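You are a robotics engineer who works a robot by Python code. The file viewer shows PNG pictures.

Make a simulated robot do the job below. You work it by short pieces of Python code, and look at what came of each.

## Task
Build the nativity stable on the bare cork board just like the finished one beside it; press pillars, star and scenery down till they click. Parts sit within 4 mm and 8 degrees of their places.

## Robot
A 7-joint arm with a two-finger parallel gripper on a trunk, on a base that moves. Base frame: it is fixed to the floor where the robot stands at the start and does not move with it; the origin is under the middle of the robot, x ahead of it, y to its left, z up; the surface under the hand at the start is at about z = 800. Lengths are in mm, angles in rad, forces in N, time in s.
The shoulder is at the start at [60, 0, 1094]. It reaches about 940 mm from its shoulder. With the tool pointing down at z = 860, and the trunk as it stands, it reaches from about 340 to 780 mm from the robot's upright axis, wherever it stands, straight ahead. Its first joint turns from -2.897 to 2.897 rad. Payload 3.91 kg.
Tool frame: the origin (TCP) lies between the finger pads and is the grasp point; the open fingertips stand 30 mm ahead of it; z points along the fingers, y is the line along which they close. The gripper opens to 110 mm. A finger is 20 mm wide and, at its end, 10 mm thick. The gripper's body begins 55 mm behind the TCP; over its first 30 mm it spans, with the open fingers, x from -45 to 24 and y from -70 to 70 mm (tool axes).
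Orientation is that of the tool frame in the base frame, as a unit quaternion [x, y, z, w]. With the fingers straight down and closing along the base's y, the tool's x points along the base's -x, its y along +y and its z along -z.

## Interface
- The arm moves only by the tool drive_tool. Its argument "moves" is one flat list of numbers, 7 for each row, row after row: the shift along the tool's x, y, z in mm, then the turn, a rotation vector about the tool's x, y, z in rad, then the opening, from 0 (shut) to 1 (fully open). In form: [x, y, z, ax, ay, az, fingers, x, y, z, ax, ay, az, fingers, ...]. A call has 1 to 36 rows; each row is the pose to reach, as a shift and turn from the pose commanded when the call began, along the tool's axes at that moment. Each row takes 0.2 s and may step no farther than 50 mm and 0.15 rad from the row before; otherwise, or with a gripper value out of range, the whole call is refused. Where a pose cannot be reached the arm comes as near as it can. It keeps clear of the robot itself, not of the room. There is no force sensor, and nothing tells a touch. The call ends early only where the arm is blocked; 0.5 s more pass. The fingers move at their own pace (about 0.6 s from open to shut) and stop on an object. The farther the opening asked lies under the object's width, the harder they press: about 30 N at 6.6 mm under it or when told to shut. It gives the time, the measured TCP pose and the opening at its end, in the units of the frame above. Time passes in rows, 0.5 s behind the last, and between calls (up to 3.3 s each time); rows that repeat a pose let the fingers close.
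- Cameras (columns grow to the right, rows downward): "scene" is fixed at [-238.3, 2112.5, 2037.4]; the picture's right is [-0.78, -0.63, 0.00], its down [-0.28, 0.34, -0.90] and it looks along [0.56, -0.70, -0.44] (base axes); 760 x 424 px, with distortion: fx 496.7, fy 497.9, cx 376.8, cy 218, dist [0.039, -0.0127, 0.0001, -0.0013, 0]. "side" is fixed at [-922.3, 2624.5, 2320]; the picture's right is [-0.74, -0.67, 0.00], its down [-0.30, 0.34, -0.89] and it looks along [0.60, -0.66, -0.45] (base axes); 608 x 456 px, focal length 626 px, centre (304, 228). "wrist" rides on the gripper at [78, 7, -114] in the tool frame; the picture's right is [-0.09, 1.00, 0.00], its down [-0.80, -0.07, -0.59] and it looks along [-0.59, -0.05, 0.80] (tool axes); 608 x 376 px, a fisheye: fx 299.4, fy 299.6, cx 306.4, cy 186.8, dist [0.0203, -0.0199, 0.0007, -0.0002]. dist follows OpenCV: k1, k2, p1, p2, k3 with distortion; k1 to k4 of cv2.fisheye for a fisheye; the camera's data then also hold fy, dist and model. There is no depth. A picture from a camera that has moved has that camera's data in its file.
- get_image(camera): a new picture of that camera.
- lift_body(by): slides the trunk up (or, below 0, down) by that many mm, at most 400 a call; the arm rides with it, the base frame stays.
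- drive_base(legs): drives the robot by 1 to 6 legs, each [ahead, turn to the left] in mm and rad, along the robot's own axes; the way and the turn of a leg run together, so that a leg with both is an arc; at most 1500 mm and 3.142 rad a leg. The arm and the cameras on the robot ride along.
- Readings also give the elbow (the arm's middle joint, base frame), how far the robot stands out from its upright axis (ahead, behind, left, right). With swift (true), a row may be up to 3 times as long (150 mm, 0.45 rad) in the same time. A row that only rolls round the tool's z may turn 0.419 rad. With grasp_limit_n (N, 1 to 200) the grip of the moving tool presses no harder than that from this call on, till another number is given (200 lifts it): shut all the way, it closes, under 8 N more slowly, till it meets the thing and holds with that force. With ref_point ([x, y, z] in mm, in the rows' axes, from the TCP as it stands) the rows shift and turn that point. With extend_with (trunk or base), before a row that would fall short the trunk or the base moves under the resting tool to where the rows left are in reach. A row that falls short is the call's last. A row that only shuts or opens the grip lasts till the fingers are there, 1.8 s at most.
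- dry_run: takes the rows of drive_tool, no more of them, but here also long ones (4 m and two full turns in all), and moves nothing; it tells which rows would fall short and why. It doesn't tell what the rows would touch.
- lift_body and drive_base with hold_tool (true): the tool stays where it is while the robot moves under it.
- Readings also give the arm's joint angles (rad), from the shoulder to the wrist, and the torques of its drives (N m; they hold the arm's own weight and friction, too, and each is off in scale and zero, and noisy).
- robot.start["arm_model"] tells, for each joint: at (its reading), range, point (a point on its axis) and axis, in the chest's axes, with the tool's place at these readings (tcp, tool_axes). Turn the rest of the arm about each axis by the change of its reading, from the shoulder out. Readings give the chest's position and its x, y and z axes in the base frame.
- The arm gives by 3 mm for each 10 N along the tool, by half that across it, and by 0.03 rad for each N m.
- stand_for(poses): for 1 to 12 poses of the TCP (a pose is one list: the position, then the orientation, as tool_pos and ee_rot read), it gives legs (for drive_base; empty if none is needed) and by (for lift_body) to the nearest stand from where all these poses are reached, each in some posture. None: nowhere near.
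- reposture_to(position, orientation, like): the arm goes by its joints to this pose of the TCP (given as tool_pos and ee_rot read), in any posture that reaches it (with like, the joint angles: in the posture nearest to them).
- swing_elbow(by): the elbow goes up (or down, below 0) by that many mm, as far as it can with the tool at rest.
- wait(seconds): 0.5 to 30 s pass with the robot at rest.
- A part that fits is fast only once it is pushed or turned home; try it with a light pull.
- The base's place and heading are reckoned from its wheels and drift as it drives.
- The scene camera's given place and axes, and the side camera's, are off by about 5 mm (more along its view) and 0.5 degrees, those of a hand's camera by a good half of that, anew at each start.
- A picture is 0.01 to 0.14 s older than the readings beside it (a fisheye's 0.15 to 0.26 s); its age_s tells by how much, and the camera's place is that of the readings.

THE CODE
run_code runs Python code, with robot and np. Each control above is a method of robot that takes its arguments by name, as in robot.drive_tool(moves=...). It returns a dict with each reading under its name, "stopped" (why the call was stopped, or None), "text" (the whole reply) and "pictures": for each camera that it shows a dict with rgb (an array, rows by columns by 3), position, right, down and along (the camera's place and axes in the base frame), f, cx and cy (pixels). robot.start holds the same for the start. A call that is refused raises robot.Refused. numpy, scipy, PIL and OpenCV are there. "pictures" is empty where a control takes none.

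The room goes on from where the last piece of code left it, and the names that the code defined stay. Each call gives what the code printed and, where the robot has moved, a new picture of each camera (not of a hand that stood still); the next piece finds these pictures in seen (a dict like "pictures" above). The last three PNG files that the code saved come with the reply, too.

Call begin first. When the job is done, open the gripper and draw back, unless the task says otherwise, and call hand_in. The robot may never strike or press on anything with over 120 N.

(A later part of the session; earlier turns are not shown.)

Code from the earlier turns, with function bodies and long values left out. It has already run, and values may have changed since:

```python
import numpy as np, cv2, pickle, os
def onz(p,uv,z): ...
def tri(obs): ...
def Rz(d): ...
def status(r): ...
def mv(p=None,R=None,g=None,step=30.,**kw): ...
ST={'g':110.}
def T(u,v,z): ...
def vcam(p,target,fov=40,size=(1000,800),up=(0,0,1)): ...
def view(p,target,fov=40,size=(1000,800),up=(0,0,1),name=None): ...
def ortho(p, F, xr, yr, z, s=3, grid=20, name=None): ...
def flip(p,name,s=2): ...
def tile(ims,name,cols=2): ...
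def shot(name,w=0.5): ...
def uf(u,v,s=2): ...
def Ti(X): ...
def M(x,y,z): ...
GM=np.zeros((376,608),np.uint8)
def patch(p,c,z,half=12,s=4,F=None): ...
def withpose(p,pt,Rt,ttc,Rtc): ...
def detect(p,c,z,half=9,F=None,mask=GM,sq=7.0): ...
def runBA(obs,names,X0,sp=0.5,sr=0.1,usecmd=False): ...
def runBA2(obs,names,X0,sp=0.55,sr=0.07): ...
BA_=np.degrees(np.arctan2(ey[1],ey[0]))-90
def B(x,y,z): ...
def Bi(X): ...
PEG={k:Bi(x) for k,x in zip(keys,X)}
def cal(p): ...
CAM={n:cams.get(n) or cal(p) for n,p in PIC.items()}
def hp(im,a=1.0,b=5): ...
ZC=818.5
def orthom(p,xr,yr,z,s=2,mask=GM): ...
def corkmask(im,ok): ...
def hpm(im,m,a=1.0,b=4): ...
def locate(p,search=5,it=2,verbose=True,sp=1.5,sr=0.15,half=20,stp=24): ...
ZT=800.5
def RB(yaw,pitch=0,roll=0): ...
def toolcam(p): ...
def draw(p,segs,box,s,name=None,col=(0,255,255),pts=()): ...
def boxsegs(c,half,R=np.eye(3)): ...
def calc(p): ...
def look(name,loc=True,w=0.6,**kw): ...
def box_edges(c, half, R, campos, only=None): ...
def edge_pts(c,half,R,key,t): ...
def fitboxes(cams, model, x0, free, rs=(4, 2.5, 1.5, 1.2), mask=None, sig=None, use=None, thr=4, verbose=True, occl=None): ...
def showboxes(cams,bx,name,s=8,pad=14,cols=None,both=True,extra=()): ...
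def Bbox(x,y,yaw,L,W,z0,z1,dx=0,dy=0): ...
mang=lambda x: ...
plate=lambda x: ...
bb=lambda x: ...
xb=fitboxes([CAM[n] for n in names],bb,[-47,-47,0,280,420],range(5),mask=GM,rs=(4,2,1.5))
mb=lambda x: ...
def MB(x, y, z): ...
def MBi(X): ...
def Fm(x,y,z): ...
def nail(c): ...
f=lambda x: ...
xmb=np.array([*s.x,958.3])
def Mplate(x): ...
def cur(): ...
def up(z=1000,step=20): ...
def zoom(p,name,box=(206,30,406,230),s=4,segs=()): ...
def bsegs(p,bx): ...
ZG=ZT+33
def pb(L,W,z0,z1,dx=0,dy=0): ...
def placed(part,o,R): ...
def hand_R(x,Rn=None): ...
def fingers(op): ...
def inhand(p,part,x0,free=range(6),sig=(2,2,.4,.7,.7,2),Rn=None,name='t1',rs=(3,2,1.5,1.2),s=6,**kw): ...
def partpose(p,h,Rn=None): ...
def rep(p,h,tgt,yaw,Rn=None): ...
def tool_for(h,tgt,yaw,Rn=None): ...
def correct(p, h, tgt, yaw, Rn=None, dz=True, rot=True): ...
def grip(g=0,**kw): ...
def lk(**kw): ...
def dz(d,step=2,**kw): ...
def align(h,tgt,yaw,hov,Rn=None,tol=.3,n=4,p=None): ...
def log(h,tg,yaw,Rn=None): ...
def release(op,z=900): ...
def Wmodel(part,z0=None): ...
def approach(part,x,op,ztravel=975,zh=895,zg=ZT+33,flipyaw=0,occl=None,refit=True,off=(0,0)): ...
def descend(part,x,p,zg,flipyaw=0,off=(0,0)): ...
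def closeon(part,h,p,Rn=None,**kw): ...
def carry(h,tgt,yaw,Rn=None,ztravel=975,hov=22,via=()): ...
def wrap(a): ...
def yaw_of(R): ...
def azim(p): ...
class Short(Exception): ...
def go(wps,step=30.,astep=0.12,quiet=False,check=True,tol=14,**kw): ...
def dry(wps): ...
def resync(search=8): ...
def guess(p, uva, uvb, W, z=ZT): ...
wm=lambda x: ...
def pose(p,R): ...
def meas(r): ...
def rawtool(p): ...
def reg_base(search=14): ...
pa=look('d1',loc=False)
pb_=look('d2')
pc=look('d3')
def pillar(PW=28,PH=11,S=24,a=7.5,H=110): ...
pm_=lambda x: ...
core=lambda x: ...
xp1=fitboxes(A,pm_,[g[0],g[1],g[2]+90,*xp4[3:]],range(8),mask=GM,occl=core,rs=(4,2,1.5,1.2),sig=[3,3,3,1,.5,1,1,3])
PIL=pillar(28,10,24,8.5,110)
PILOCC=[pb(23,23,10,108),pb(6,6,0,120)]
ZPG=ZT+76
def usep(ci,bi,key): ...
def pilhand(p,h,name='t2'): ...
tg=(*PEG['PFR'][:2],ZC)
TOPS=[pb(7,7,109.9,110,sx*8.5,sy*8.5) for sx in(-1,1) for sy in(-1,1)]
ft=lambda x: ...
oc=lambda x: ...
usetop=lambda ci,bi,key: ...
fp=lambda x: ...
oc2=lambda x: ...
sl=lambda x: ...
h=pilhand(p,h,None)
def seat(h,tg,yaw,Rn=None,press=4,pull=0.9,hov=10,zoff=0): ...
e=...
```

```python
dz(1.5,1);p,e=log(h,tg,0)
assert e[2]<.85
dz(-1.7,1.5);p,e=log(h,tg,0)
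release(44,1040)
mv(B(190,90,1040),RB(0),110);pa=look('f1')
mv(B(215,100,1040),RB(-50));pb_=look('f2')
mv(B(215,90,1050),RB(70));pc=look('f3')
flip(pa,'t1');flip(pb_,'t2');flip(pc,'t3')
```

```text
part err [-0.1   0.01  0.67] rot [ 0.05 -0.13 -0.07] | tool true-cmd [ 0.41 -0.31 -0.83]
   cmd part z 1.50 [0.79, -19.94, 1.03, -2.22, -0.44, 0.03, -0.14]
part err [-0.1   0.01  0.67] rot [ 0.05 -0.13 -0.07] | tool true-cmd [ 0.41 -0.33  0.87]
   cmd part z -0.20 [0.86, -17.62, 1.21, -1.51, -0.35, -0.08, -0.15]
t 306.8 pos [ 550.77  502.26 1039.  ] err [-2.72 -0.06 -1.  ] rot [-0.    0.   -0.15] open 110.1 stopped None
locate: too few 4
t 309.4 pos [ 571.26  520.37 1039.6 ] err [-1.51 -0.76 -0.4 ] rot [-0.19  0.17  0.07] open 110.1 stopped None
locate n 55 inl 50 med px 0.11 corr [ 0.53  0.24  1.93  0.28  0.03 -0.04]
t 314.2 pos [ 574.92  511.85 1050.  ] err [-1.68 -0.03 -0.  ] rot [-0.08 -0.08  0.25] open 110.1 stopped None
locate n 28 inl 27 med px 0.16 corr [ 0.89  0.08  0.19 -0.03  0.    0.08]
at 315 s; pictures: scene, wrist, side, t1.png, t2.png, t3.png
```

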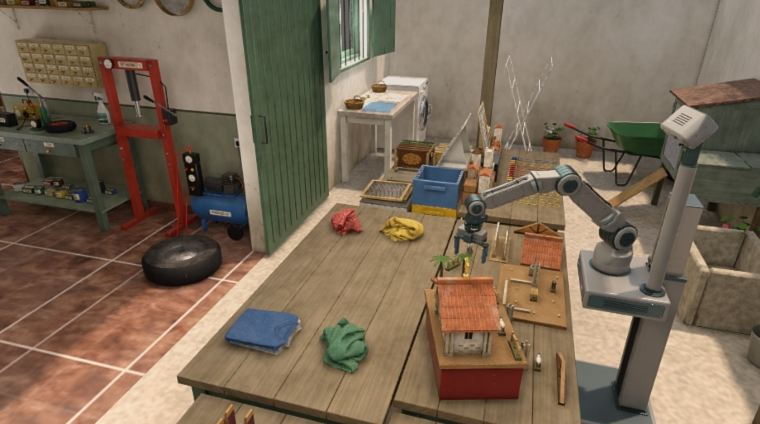

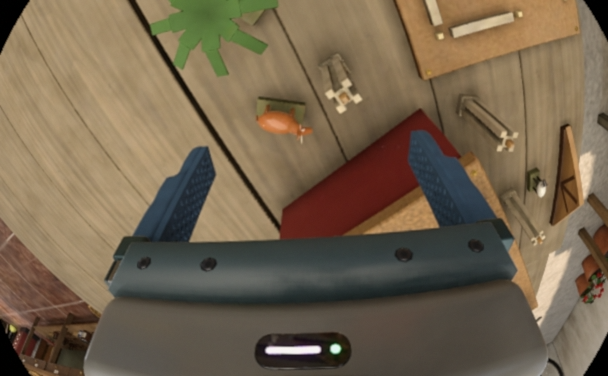

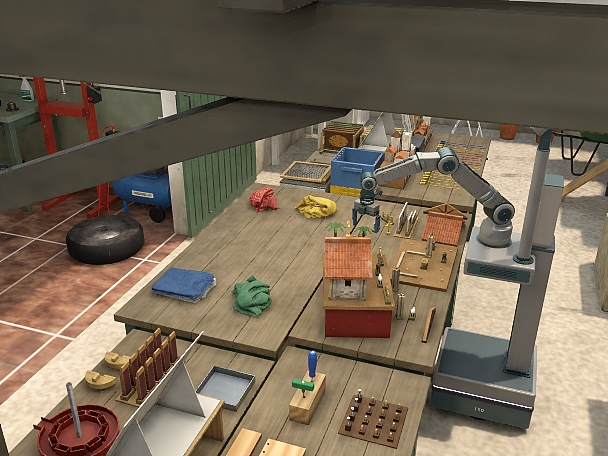

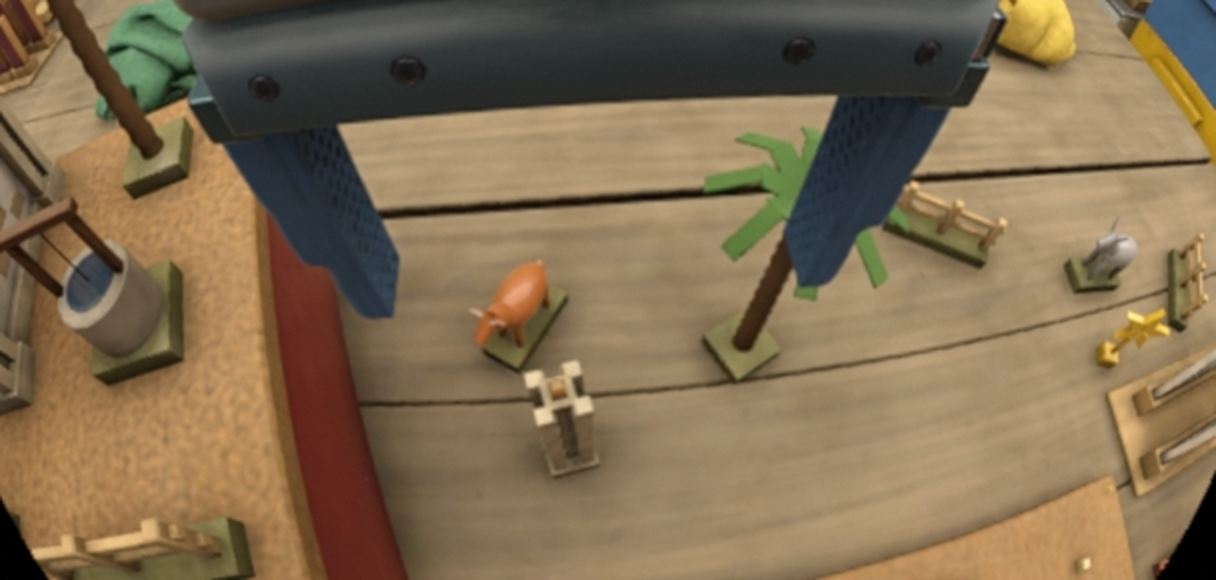

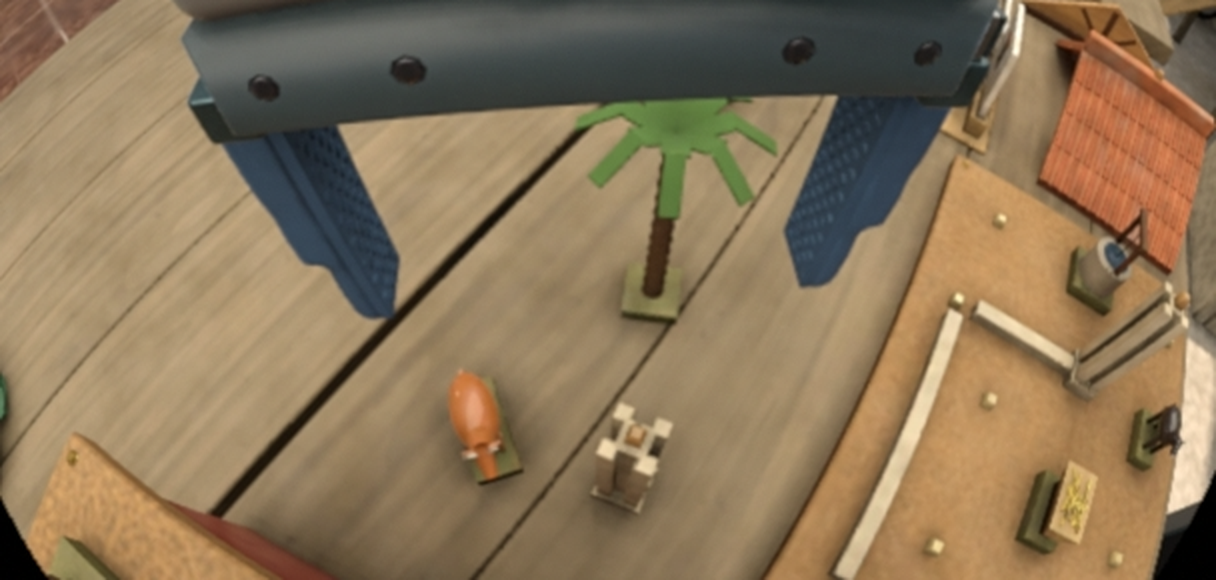

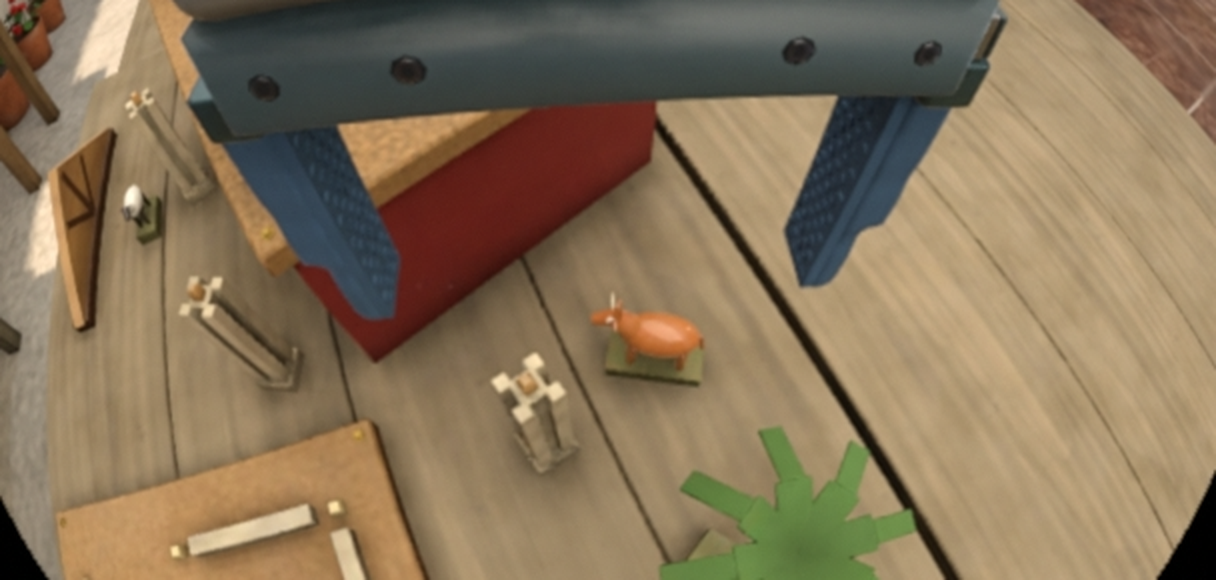

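```python
F=[CAM[n] for n in('f1','f2','f3')]
def fitpillar(cs,g,name='t1'):
    m=lambda x:placed(TOPS,B(x[0],x[1],ZT),Rz(BA_+x[2]));o=lambda x:placed([pb(6,6,0,121)],B(x[0],x[1],ZT),Rz(BA_+x[2]))
    x=fitboxes(cs,m,g,range(3),occl=o,use=usetop,rs=(4,3,2,1.5),mask=GM)
    if name: showboxes(cs,m(x)+Wmodel(PIL[:1])(x),name,6,both=False)
    return x
g=guess(F[0],(550,476),(599,465),28);X_,e=tri([(F[0],uf(559,391)),(F[1],uf(633,443)),(F[2],uf(529,388))]);print(g,Bi(X_),e)
xp2=fitpillar(F,[*Bi(X_)[:2],g[2]+90])
g=guess(F[2],(605,375),(701,386),24);print(g)
xo=fitboxes(F+[CAM['b1'],CAM['s2']],plate,g+[58,24,11],range(5),mask=GM,sig=[5,5,5,3,2,1],occl=lambda x:[Bbox(x[0],x[1],x[2],50,20,ZT+26,ZT+52)])
showboxes(F,plate(xo),'t2',6,both=False)
g=guess(F[1],(622,318),(676,322),36);print(g)
xpa=fitboxes(F[:2]+[CAM[n] for n in('s2','c5','c6','c10','c11')],plate,g+[36,36,11],range(5),mask=GM,sig=[5,5,5,3,2,1],occl=lambda x:[Bbox(x[0],x[1],x[2],13,13,ZT+11,ZT+150)])
showboxes(F[:2],plate(xpa),'t3',6,both=False)
print('crown centre',Bi(tri([(F[1],uf(678,122)),(F[2],uf(801,553))])[0]))
print('leaf tips',Bi(onz(F[2],[uf(771,428),uf(857,446),uf(912,521),uf(686,481),uf(662,578)],935)))
for a,b in [((669,217),(771,428)),((597,183),(857,446)),((748,202),(686,481))]:
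    X_,e=tri([(F[1],uf(*a)),(F[2],uf(*b))]);print(Bi(X_),e)
```

```text
guess L 29.1
[np.float64(192.88485125318581), np.float64(107.46625323851057), np.float64(-80.91588858055994)] [191.53 107.85 907.81] [1.54, 1.24, 0.57]
fit [191.24 107.49  11.8 ] n 235 med 0.27 inl 0.77
guess L 61.4
[np.float64(274.18492994218275), np.float64(128.85576821213127), np.float64(-32.57034366533601)]
fit [274.45 130.83 -33.76  59.01  27.94  11.  ] n 361 med 0.13 inl 0.92
guess L 35.3
[np.float64(247.61934838378613), np.float64(-5.12535818877984), np.float64(-149.81129945701844)]
fit [ 246.56   -4.06 -153.37   36.07   35.56   11.  ] n 514 med 0.17 inl 0.89
crown centre [245.26  -4.06 966.26]
leaf tips [[268.79  41.68 935.  ]
 [296.48  17.21 935.  ]
 [300.08 -22.2  935.  ]
 [229.03  38.68 935.  ]
 [204.64   9.61 935.  ]]
[238.55  38.79 969.66] [20.54, 24.9]
[284.89  17.8  931.16] [12.4, 15.22]
[207.27  33.34 989.38] [14.68, 18.72]
at 315 s; pictures: t1.png, t2.png, t3.png
```

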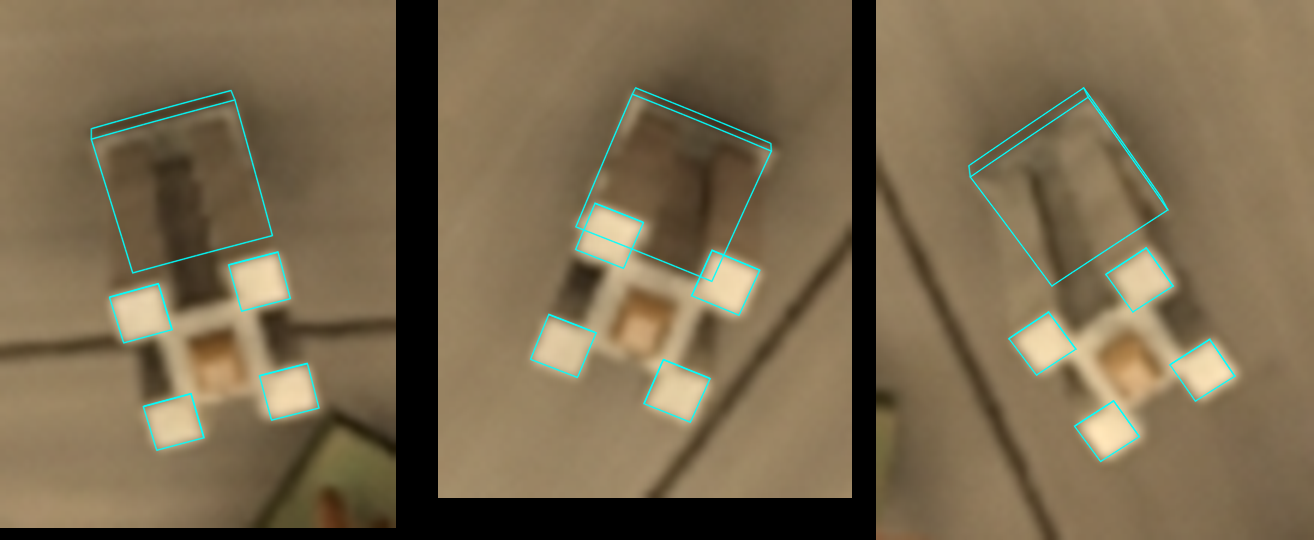

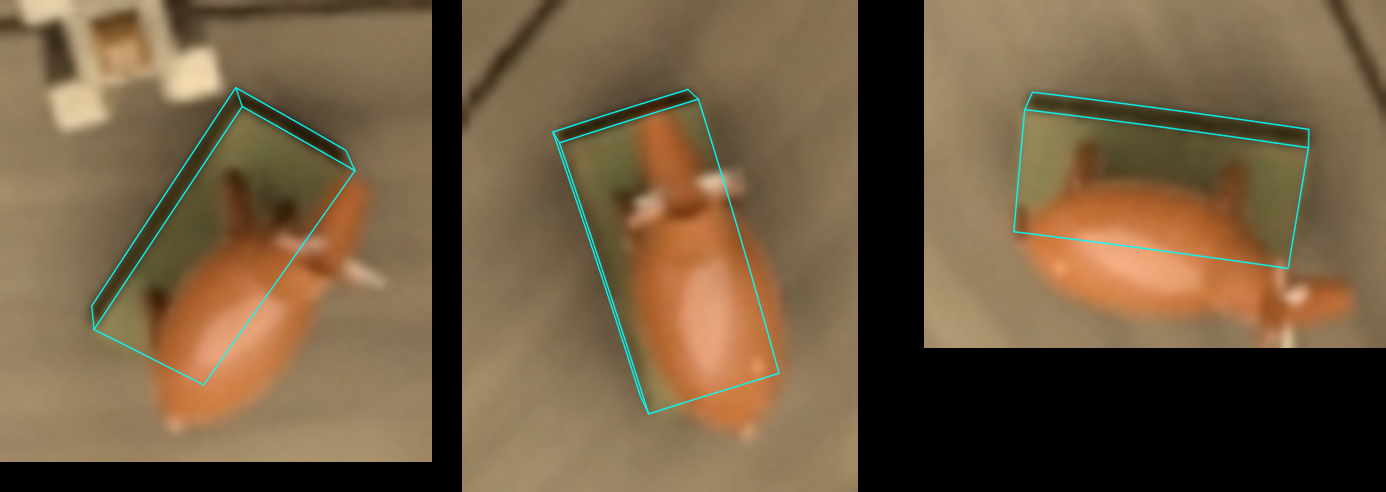

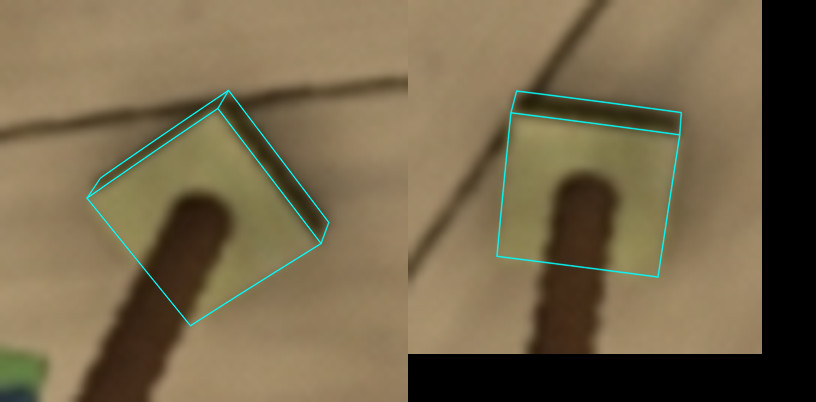

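```python
def boxpts(lo,hi,s=8):
    ax=[np.linspace(a,b,max(2,int(np.ceil((b-a)/s))+1)) for a,b in zip(lo,hi)]
    g=np.stack(np.meshgrid(*ax,indexing='ij'),-1).reshape(-1,3)
    return g[((g==np.array(lo))|(g==np.array(hi))).any(1)]
def handpts(op):
    o=op/2;H={}
    H['finger']=np.vstack([boxpts((-10,o,0),(10,o+10,30),4),boxpts((-10,-o-10,0),(10,-o,30),4),boxpts((-11,o,-55),(11,o+17,0),5),boxpts((-11,-o-17,-55),(11,-o,0),5)])
    H['body']=boxpts((-45,-70,-85),(24,70,-55),5)
    H['upper']=boxpts((-48,-75,-140),(38,75,-85))
    H['cam']=boxpts((40,-13,-140),(100,27,-94))
    a,z=np.meshgrid(np.linspace(0,2*np.pi,24),np.arange(-260,-139,10));H['wrist']=np.stack([55*np.cos(a).ravel(),55*np.sin(a).ravel(),z.ravel()],1)
    return H
OBS={}
def Mbox(x,y,L,W,z0,z1): return (MB(x,y,ZC+(z0+z1)/2),np.array([L/2,W/2,(z1-z0)/2]),Rz(BA_+xmb[2]))
OBS['table']=[Bbox(200,50,0,810,1400,700,ZT)]
OBS['board']=[Bbox(xb[0],xb[1],0,276,416,ZT,ZC)]+[Bbox(0,s*110,0,91,12,ZC,ZC+11) for s in(-1,1)]+[Bbox(60,0,0,12,191,ZC,ZC+11)]
OBS['model']=[Mbox(xb[0],xb[1],277,417,-160,0),Mbox(0,0,180,290,0,200),Mbox(0,0,20,50,0,260),Mbox(43,-205,104,104,135,168),Mbox(43,-205,36,36,0,140),Mbox(-55,-200,44,44,0,80),Mbox(-157,100,20,92,0,48),Mbox(-157,-195,20,92,0,48),Mbox(-137,5,22,56,0,50),Mbox(-137,-90,22,60,0,62)]
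def palmobs(x,y,yaw,z0): return [Bbox(x,y,yaw,36,36,z0,z0+11),Bbox(x,y,yaw,14,14,z0,z0+150)]+[Bbox(x,y,yaw+a,104,42,z0+138,z0+166) for a in(0,45,90,135)]
def pilobs(x,y,yaw,z0): return [Bbox(x,y,yaw,28,28,z0,z0+11),Bbox(x,y,yaw,24,24,z0,z0+110),Bbox(x,y,yaw,7,7,z0,z0+121)]
OBS['palm']=palmobs(246.5,-4,xpa[2],ZT)
OBS['pil1']=pilobs(*xp1[:3],ZT);OBS['pil2']=pilobs(*xp2,ZT);OBS['pil3']=pilobs(-22,430,20,ZT);OBS['PFR']=pilobs(-60,-110,0,ZC)
OBS['ox']=[Bbox(*xo[:3],80,28,ZT,ZT+66)];OBS['donkey']=[Bbox(252,-335,85,80,28,ZT,ZT+75)];OBS['sheep']=[Bbox(-78,409,92,56,22,ZT,ZT+50)]
OBS['manger']=[Bbox(-57,0,0,28,48,ZC,ZC+39)];OBS['goat']=[Bbox(-137,-85,0,22,60,ZC,ZC+62)];OBS['well']=[Bbox(-55,-200,0,44,44,ZC,ZC+38),Bbox(-55,-200,0,6,44,ZC,ZC+79)]
OBS['star']=[Bbox(181,-311,0,50,50,ZT,ZT+75)];OBS['walls']=[Bbox(105,-420,0,70,225,ZT,ZT+118)];OBS['roof']=[Bbox(-75,-425,0,190,300,ZT,ZT+105)]
OBS['fenceA']=[Bbox(304,-181,58,92,20,ZT,ZT+48)];OBS['fenceB']=[Bbox(216,-453,-30,92,20,ZT,ZT+48)];OBS['gableL']=[Bbox(-153,440,90,255,16,ZT,ZT+75)]
def sdf(P,b):
    c,h,R=b;q=np.abs((P-c)@R)-h
    return np.linalg.norm(np.maximum(q,0),axis=1)+np.minimum(q.max(1),0)
def clear(p,R,op,skip=(),extra=None,n=4,pr=True):
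    H=handpts(op)
    if extra is not None: H['part']=extra
    out=[]
    for hk,pts in H.items():
        Pw=p+pts@R.T
        for k,bs in OBS.items():
            if k in skip: continue
            out.append((round(float(min(sdf(Pw,b).min() for b in bs)),1),hk,k))
    out.sort()
    if pr: print(out[:n])
    return out
for yw in (11.8,-78.2,101.8):
    print(yw,end=' ');clear(B(*xp2[:2],ZPG+4),RB(yw),42,skip=('pil2','table'))
for yw in (xo[2],xo[2]+180):
    print('ox',yw,end=' ');clear(B(*xo[:2],ZG+1),RB(yw),42,skip=('pil2','table','ox'))
    print('  up ',end=' ');clear(B(*xo[:2],ZG+50),RB(yw),42,skip=('pil2','table','ox'))
for yw in (85,-95):
    print('donkey',yw,end=' ');clear(B(252,-335,ZG+1),RB(yw),42,skip=('donkey','table'))
for yw in (90,-90):
    print('donkey place',yw,end=' ');clear(B(13,-52,ZC+33),RB(yw),42,skip=('board','table'))
```

```text
11.8 [(-4.2, 'body', 'palm'), (-1.0, 'upper', 'palm'), (28.2, 'upper', 'model'), (33.0, 'finger', 'palm')]
-78.2 [(17.0, 'cam', 'model'), (17.0, 'upper', 'palm'), (19.9, 'body', 'palm'), (21.9, 'finger', 'ox')]
101.8 [(8.0, 'cam', 'palm'), (21.9, 'finger', 'ox'), (26.9, 'upper', 'palm'), (40.8, 'body', 'palm')]
ox -33.756532210764384 [(-0.3, 'upper', 'palm'), (14.1, 'cam', 'model'), (19.7, 'body', 'palm'), (31.0, 'wrist', 'palm')]
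  up  [(2.0, 'upper', 'palm'), (5.3, 'body', 'palm'), (23.8, 'cam', 'model'), (34.5, 'upper', 'model')]
ox 146.2434677892356 [(2.4, 'upper', 'palm'), (21.9, 'body', 'palm'), (25.1, 'upper', 'model'), (30.6, 'body', 'model')]
  up  [(3.1, 'upper', 'palm'), (10.9, 'body', 'palm'), (27.1, 'upper', 'model'), (30.6, 'body', 'model')]
donkey 85 [(7.9, 'finger', 'star'), (14.0, 'body', 'star'), (34.0, 'upper', 'walls'), (40.2, 'body', 'walls')]
donkey -95 [(7.9, 'finger', 'star'), (14.0, 'body', 'star'), (33.1, 'upper', 'walls'), (38.3, 'body', 'walls')]
donkey place 90 [(11.3, 'upper', 'PFR'), (22.0, 'body', 'PFR'), (24.8, 'finger', 'manger'), (38.0, 'cam', 'PFR')]
donkey place -90 [(1.0, 'body', 'PFR'), (6.5, 'upper', 'PFR'), (24.8, 'finger', 'manger'), (41.9, 'finger', 'PFR')]
at 315 s; pictures: none, as the robot has not moved
```

```python
for pt_ in (10,15,20,25):
    R=RB(xo[2]+180,pt_);tip=B(*xo[:2],ZT+4+10*np.sin(np.radians(pt_)))
    print('ox',pt_,end=' ');clear(tip-R[:,2]*30,R,40,skip=('pil2','table','ox'));print('    ',end='');clear(tip-R[:,2]*30+[0,0,50],R,40,skip=('pil2','table','ox'))
def pickpillar(x,key,zg=ZPG+4,ztravel=1040):
    for z in (zg,zg+30,zg+60,zg+90): 
        c=clear(B(*x[:2],z),RB(x[2]),42,skip=(key,'table'),pr=False);assert c[0][0]>8,c[:3]
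    go([up(max(ztravel,ST['p'][2]),25),(B(x[0],x[1],ztravel),RB(x[2]),None),(B(x[0],x[1],968),None,42,20)],quiet=True)
    p=lk();m=lambda x:placed(TOPS+PIL[:1],B(x[0],x[1],ZT),Rz(BA_+x[2]));o=lambda x:placed(PILOCC,B(x[0],x[1],ZT),Rz(BA_+x[2]))
    x=fitboxes([p],m,x,range(3),occl=o,use=lambda ci,bi,key:usetop(ci,bi,key) or bi==4,rs=(4,3,2,1.5));showboxes([p],m(x),'t1',5,cols=2)
    h,p=descend(PIL,x,p,zg)
    h=pilhand(p,h,None)
    assert abs(h[0])<3.5 and abs(h[1])<3
    r=grip(0,quiet=True);print('opening',r['opening']);h[1]=.15
    OBS.pop(key)
    return h
h=pickpillar(np.array([*xp2[:2],xp2[2]-90]),'pil2')
tg=(*PEG['PFL'][:2],ZC)
p=carry(h,tg,0,ztravel=1050)
h=pilhand(p,h);rep(p,h,tg,0)
p=align(h,tg,0,13,p=p,tol=.4,n=3)
```

```text
ox 10 [(3.6, 'upper', 'model'), (8.6, 'upper', 'palm'), (15.4, 'body', 'model'), (24.1, 'body', 'palm')]
    [(10.4, 'upper', 'model'), (12.4, 'upper', 'palm'), (15.7, 'body', 'palm'), (15.8, 'body', 'model')]
ox 15 [(-6.5, 'upper', 'model'), (8.4, 'body', 'model'), (15.1, 'upper', 'palm'), (21.0, 'wrist', 'model')]
    [(3.0, 'upper', 'model'), (8.4, 'body', 'model'), (17.5, 'upper', 'palm'), (20.8, 'body', 'palm')]
ox 20 [(-14.4, 'upper', 'model'), (1.8, 'body', 'model'), (9.0, 'wrist', 'model'), (24.1, 'upper', 'palm')]
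    [(-3.5, 'upper', 'model'), (1.8, 'body', 'model'), (25.4, 'upper', 'palm'), (27.1, 'body', 'palm')]
ox 25 [(-22.9, 'upper', 'model'), (-4.3, 'body', 'model'), (-2.3, 'wrist', 'model'), (32.7, 'upper', 'palm')]
    [(-9.5, 'upper', 'model'), (-4.3, 'body', 'model'), (23.2, 'wrist', 'model'), (33.7, 'body', 'palm')]
fit [191.15 107.49 -78.1 ] n 146 med 0.14 inl 0.90
pred h [-0.46  0.57 80.63  0.    0.    0.  ] nloc 65
fit [-0.37 -0.   80.39  0.    0.    0.  ] n 364 med 0.18 inl 0.88
opening 23.9
fit [-0.4   0.14 80.33  0.    0.    0.  ] n 348 med 0.20 inl 0.90
part err [-0.43  0.6  22.92] rot [ 0.09  0.17 -0.05] | tool true-cmd [-0.22  0.48  0.87]
part err [ 0.42  0.02 12.67] rot [ 0.08  0.16 -0.06] | tool true-cmd [0.41 0.39 0.54]
part err [ 0.02  0.29 12.87] rot [-0.11 -0.18 -0.01] | tool true-cmd [0.18 0.83 0.41]
at 335 s; pictures: scene, wrist, side, t1.png, t2.png
```

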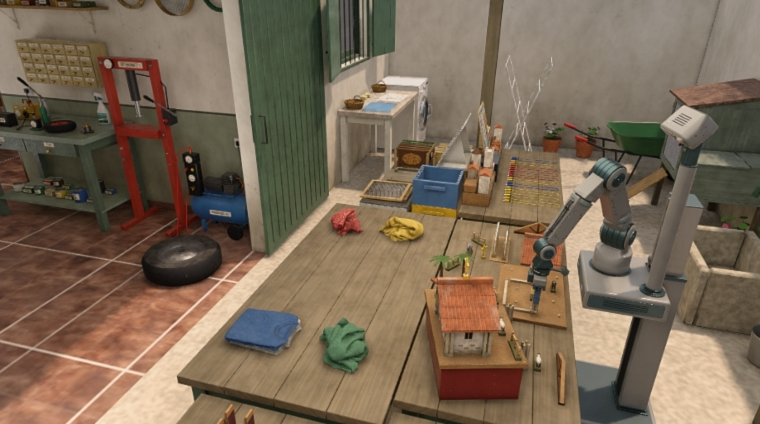

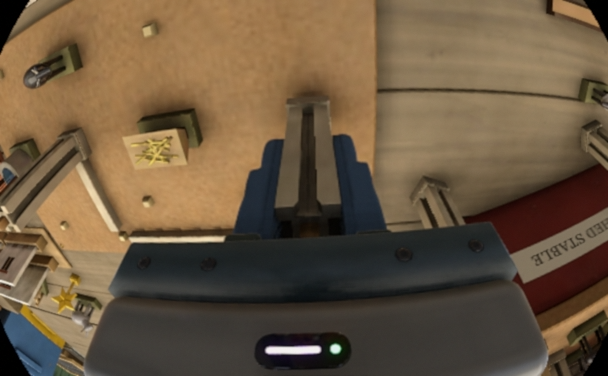

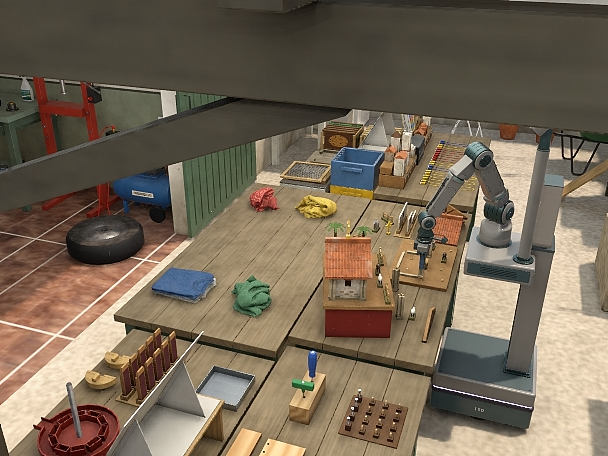

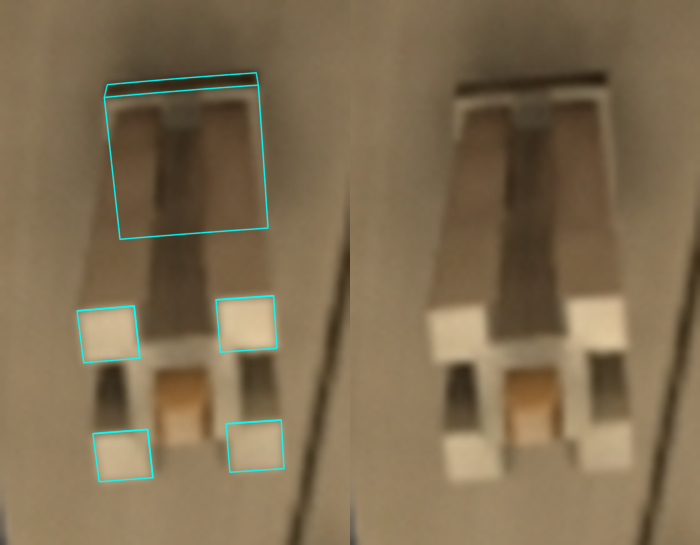

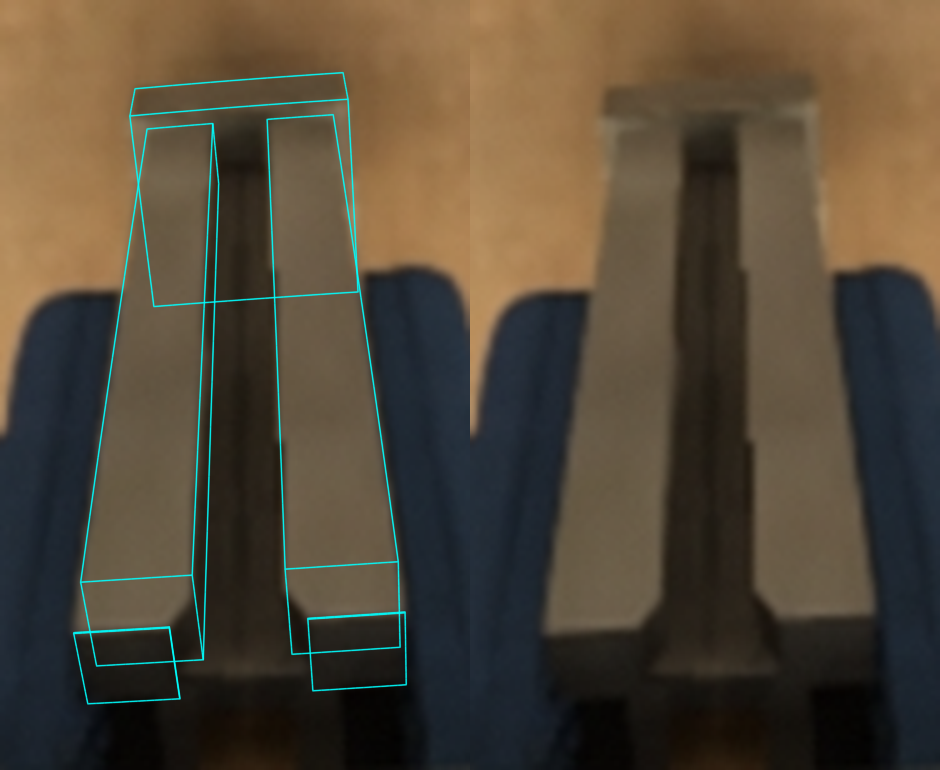

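```python
ok=seat(h,tg,0,hov=12.9);print(ok)
if ok:
    release(44,1040);OBS['PFL']=pilobs(-60,110,0,ZC)
D=[CAM[n] for n in('d1','d2','d3','s4','s5')]
g=guess(D[0],(548,524),(664,525),28);print(g)
xd=fitboxes(D,plate,g+[58,26,11],range(5),mask=GM,sig=[5,5,5,3,2,1],occl=lambda x:[Bbox(x[0],x[1],x[2],50,20,ZT+26,ZT+54)])
showboxes(D[:3],plate(xd),'t2',6,both=False)
print('star foot',Bi(tri([(D[1],uf(801,459)),(D[2],uf(393,401)),(D[3],uf(646,460))])[0]))
print('star tip',Bi(tri([(D[1],uf(848,423)),(D[2],uf(345,360)),(D[3],uf(655,421))])[0]))
```

```text
part err [ 0.61 -0.45 12.06] rot [ 0.13 -0.48 -0.02] | tool true-cmd [ 0.35 -0.25  7.99]
   cmd part z 4.07 [1.39, -13.3, 0.91, -0.52, -0.44, -0.29, -0.13]
STALLED
False
guess L 57.9
[np.float64(255.47447346734947), np.float64(-336.5225551621787), np.float64(-95.50870895555225)]
fit [ 254.36 -335.04  -97.23   53.4    26.35   11.  ] n 326 med 0.20 inl 0.73
star foot [ 184.17 -310.29  809.61]
star tip [ 183.4  -311.33  874.95]
at 337 s; pictures: scene, wrist, side, t2.png
```

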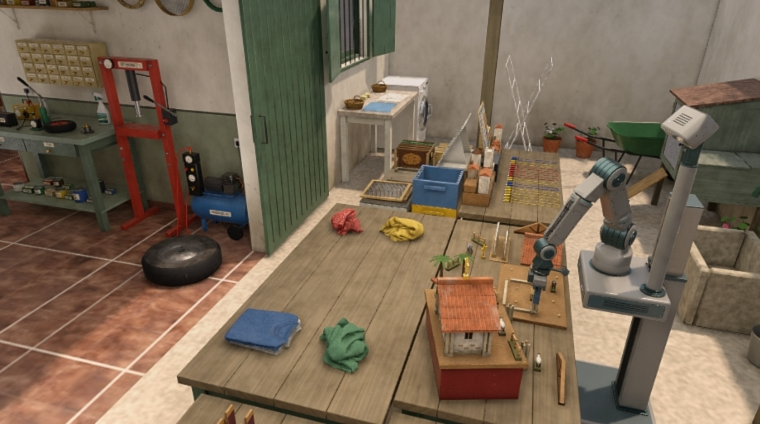

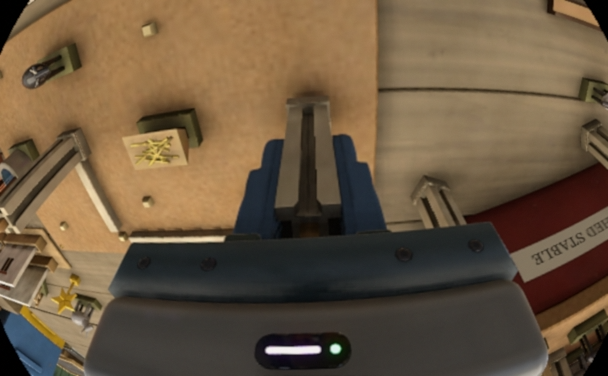

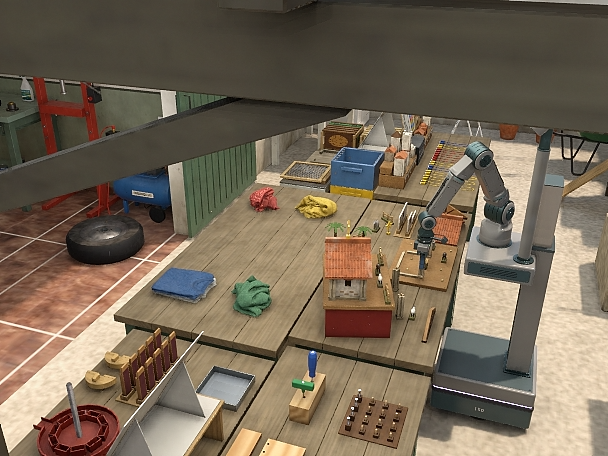

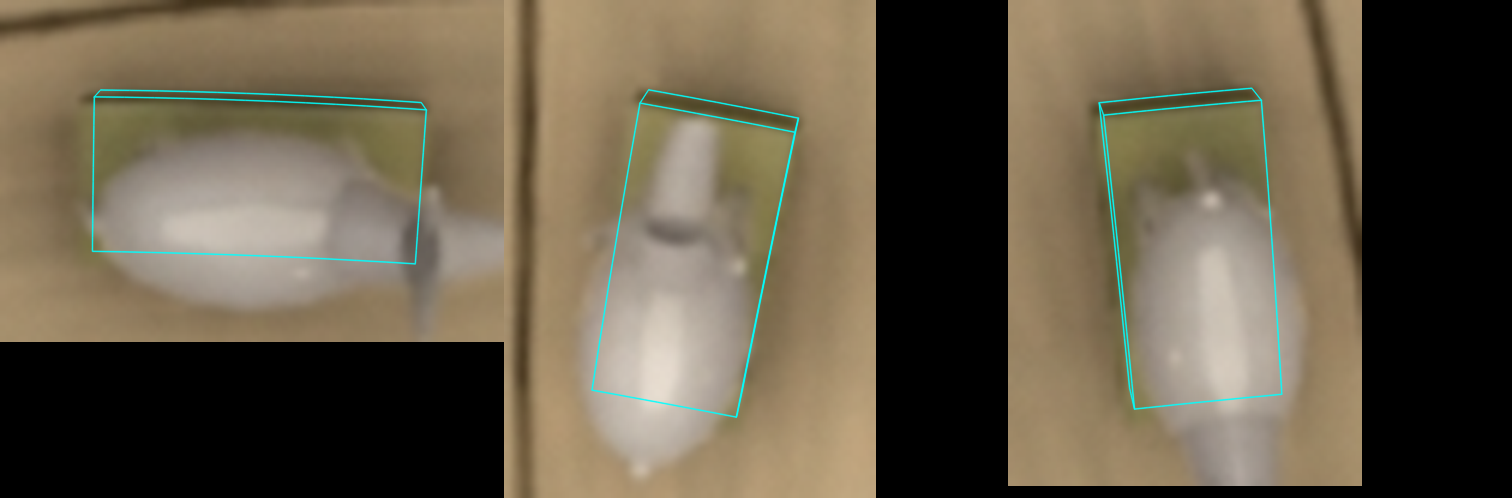

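```python
dz(10.5,2);p=lk();h=pilhand(p,h,None);rep(p,h,tg,0)
def seatpillar(h,tg,yaw,away,p=None):
    t2=(tg[0]+away[0],tg[1]+away[1],tg[2])
    for tr in range(3):
        p=align(h,t2,yaw,14,p=p,tol=.35,n=3)
        e=Bi(partpose(p,h)[0])-tg
        dz(-(e[2]-9.3),1.5);p,e=log(h,tg,yaw)
        if e[2]<10.7: break
        print('caught on the sill');dz(6);p=None
    else: return False
    go([correct(p,h,(tg[0]+away[0]*.4,tg[1]+away[1]*.4,tg[2]+9.3),yaw,rot=False)],quiet=True);p,e=log(h,tg,yaw)
    return seat(h,tg,yaw,hov=e[2])
ok=seatpillar(h,tg,0,(-.8,0),p);print(ok)
if ok:
    release(44,1040);OBS['PFL']=pilobs(-60,110,0,ZC)
```

```text
fit [-0.42  0.13 80.36  0.    0.    0.  ] n 351 med 0.19 inl 0.88
part err [ 0.55 -1.4  15.44] rot [-0.11 -0.19 -0.02] | tool true-cmd [ 0.68 -0.84  0.91]
part err [-0.29  0.59 14.13] rot [-0.1  -0.2  -0.02] | tool true-cmd [ 0.12 -0.11  1.04]
part err [ 0.05  0.04 13.66] rot [-0.1  -0.2  -0.02] | tool true-cmd [-0.12  0.07  0.7 ]
part err [-0.83  0.59  8.57] rot [-0.11 -0.19 -0.02] | tool true-cmd [-0.19  0.63 -0.03]
   cmd part z 8.60 [0.83, -24.41, 0.19, -3.3, -0.33, -0.01, -0.12]
part err [-0.18 -0.9   9.11] rot [-0.1  -0.2  -0.03] | tool true-cmd [-0.06 -0.27 -0.22]
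   cmd part z 9.33 [1.08, -23.61, 0.14, -3.4, -0.4, 0.02, -0.16]
part err [ 0.08 -0.52  5.41] rot [-0.09 -0.2  -0.02] | tool true-cmd [0.2  0.08 0.69]
   cmd part z 4.72 [0.93, -24.76, 0.27, -3.37, -0.4, 0.02, -0.13]
part err [-0.11  0.16  0.48] rot [0.35 0.27 0.05] | tool true-cmd [0.67 0.14 5.16]
   cmd part z -4.69 [1.61, -16.27, -0.05, -0.43, -0.57, -0.17, -0.13]
part err [-0.22  0.24  0.42] rot [0.11 0.15 0.08] | tool true-cmd [ 0.38  0.55 -0.27]
   cmd part z 0.69 [1.14, -24.47, -0.46, -3.05, -0.58, 0.14, -0.15]
held
part err [-0.23  0.25  0.49] rot [0.13 0.16 0.09] | tool true-cmd [0.4  0.54 1.7 ]
   cmd part z -1.21 [1.46, -22.05, -0.21, -2.21, -0.61, -0.02, -0.16]
True
at 353 s; pictures: scene, wrist, side
```

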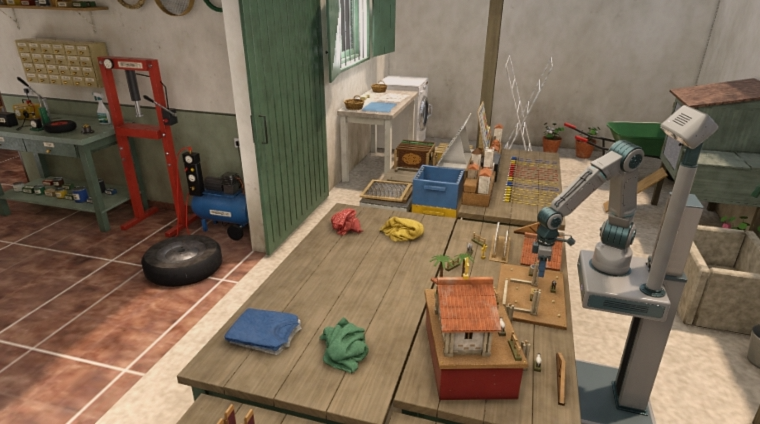

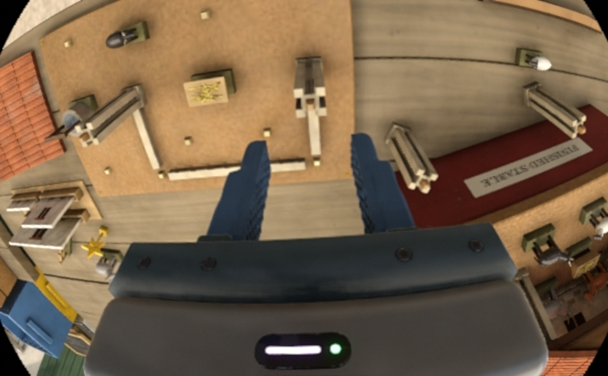

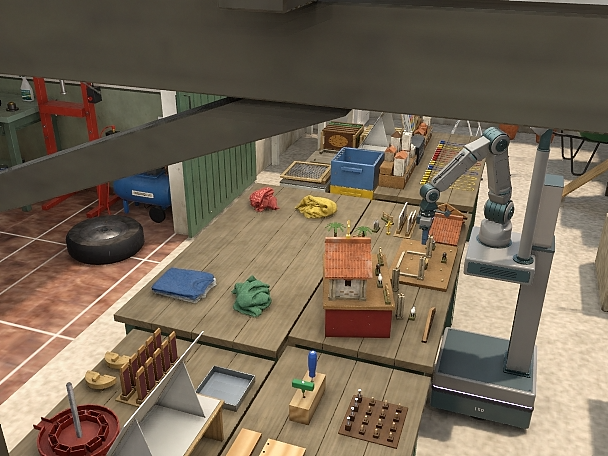

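```python
oc=lambda x:[Bbox(x[0],x[1],x[2],50,20,ZT+26,ZT+54)]
for n in('d1','s4','s5'): fitboxes([CAM[n]],plate,[*xd[:3],56,26,11],range(4),mask=GM,occl=oc,rs=(3,2,1.5))
for n in('d2','d3'): fitboxes([CAM[n]],plate,[*xd[:3],56,26,11],[0,1,2,4],mask=GM,occl=oc,rs=(3,2,1.5))
for n in('f3','f1','b1','s2'): fitboxes([CAM[n]],plate,[*xo[:3],60,28,11],range(5),mask=GM,occl=oc,rs=(3,2,1.5))
DON=[pb(56,26,0,11)];DONB=[pb(50,20,26,54)]
OBS['star']=[Bbox(184,-311,100,52,16,ZT,ZT+78)]
clear(B(254.4,-335,ZG+2),RB(82.8),40,skip=('donkey','table'))
x,p=approach(DON,np.array([254.4,-335,82.8]),40,ztravel=1040,zh=925,occl=DONB)
h,p=descend(DON,x,p,ZG+2.5);print(meas(ST['last'])[0][2])
h1=inhand(p,DON,h,[0,1,5],name='t2')
```

```text
fit [ 254.89 -336.02  -96.72   55.92   26.     11.  ] n 75 med 0.37 inl 0.51
fit [ 253.54 -336.53  -96.84   55.97   26.     11.  ] n 81 med 0.29 inl 0.85
fit [ 250.92 -336.05  -96.76   58.6    26.     11.  ] n 72 med 0.25 inl 0.83
fit [ 253.24 -336.32  -97.92   56.     27.78   11.  ] n 82 med 0.14 inl 0.90
fit [ 255.03 -333.73  -96.25   56.     26.69   11.  ] n 66 med 0.21 inl 0.70
fit [273.94 130.45 -33.57  59.77  26.83  11.  ] n 85 med 0.11 inl 1.00
fit [274.97 130.57 -33.56  60.05  28.38  11.  ] n 76 med 0.08 inl 0.97
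fit [274.03 130.98 -33.65  59.52  27.51  11.  ] n 77 med 0.05 inl 1.00
fit [287.83 210.7  -38.76 -12.2  166.21  11.  ] n 45 med 0.15 inl 0.73
[(12.0, 'body', 'star'), (20.5, 'finger', 'star'), (35.3, 'upper', 'walls'), (41.9, 'body', 'walls')]
fit [ 254.57 -334.48   83.82] n 94 med 0.25 inl 0.82
nloc 6 offset [-1.4   0.63  1.14]
locate: too few 0
pred h [ 0.1  -1.76 35.05  0.    0.    0.  ] nloc 0
834.9999999999999
fit [ 0.07 -2.68 35.05  0.    0.    0.87] n 157 med 0.17 inl 0.90
at 363 s; pictures: scene, wrist, side, t1.png, t2.png
```

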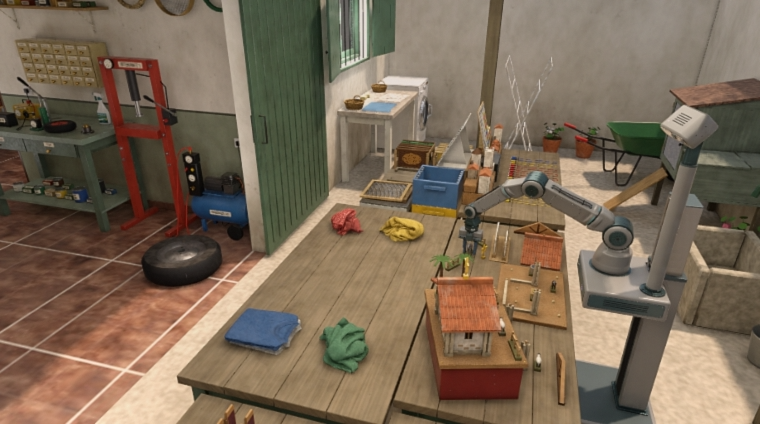

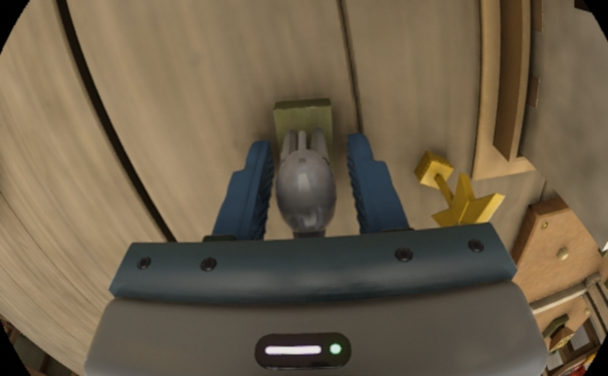

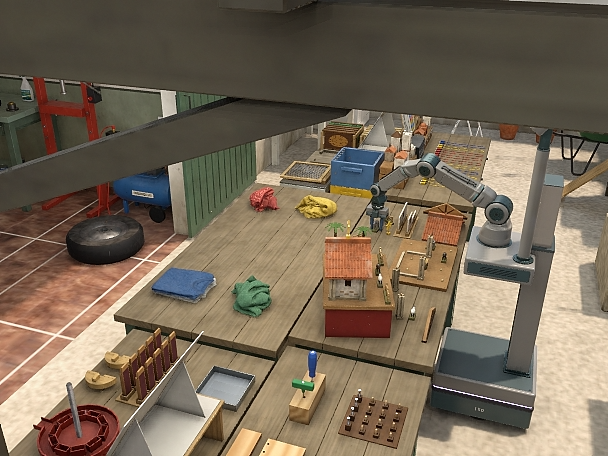

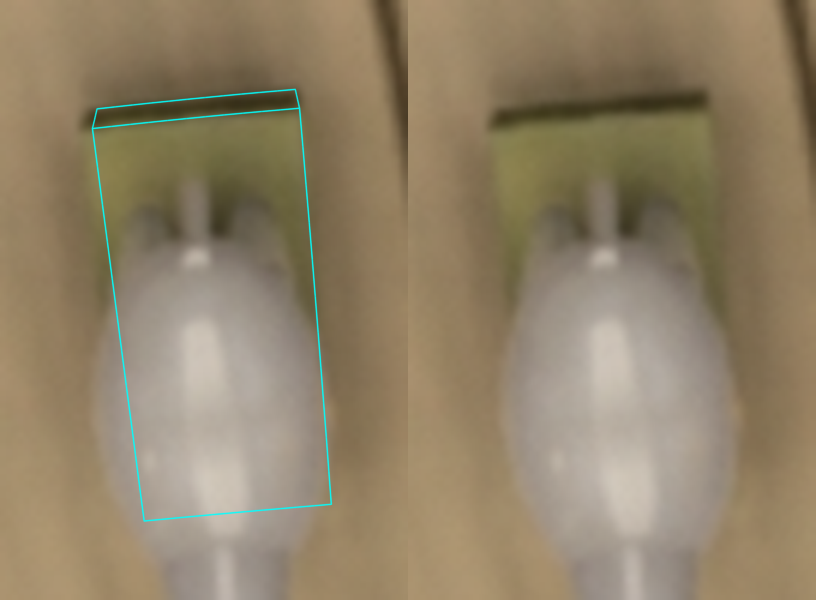

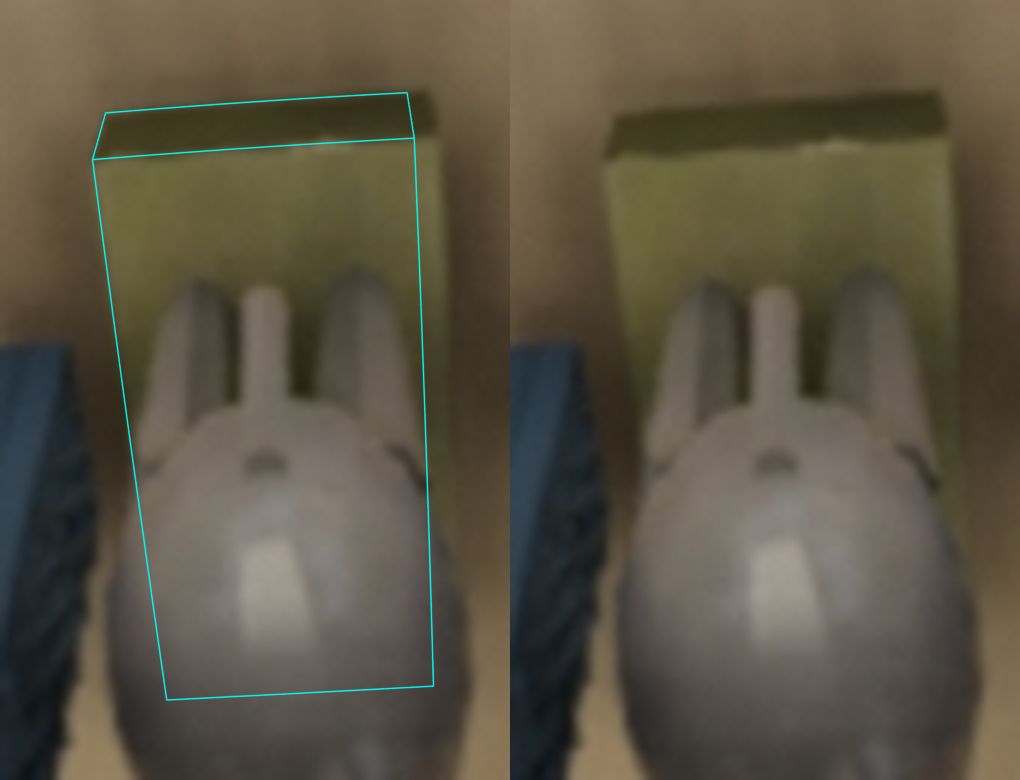

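```python
def PF(x): return lambda a,b,z: B(x[0],x[1],z)+Rz(BA_+x[2])@np.array([b,-a,0.])
ims=[ortho(CAM[n],PF([254,-336,-97]),(-25,25),(-40,40),ZT+11,8,10) for n in('d1','s4','s5','b1')]
tile(ims,'t1')
DON=[pb(57,28,0,11)]
h1=inhand(p,DON,np.array([0,-1.7,34.7,0,0,0]),[0,1,5],name='t2')
```

```text
fit [-0.31 -1.49 34.7   0.    0.    0.53] n 190 med 0.13 inl 0.92
at 363 s; pictures: t1.png, t2.png
```

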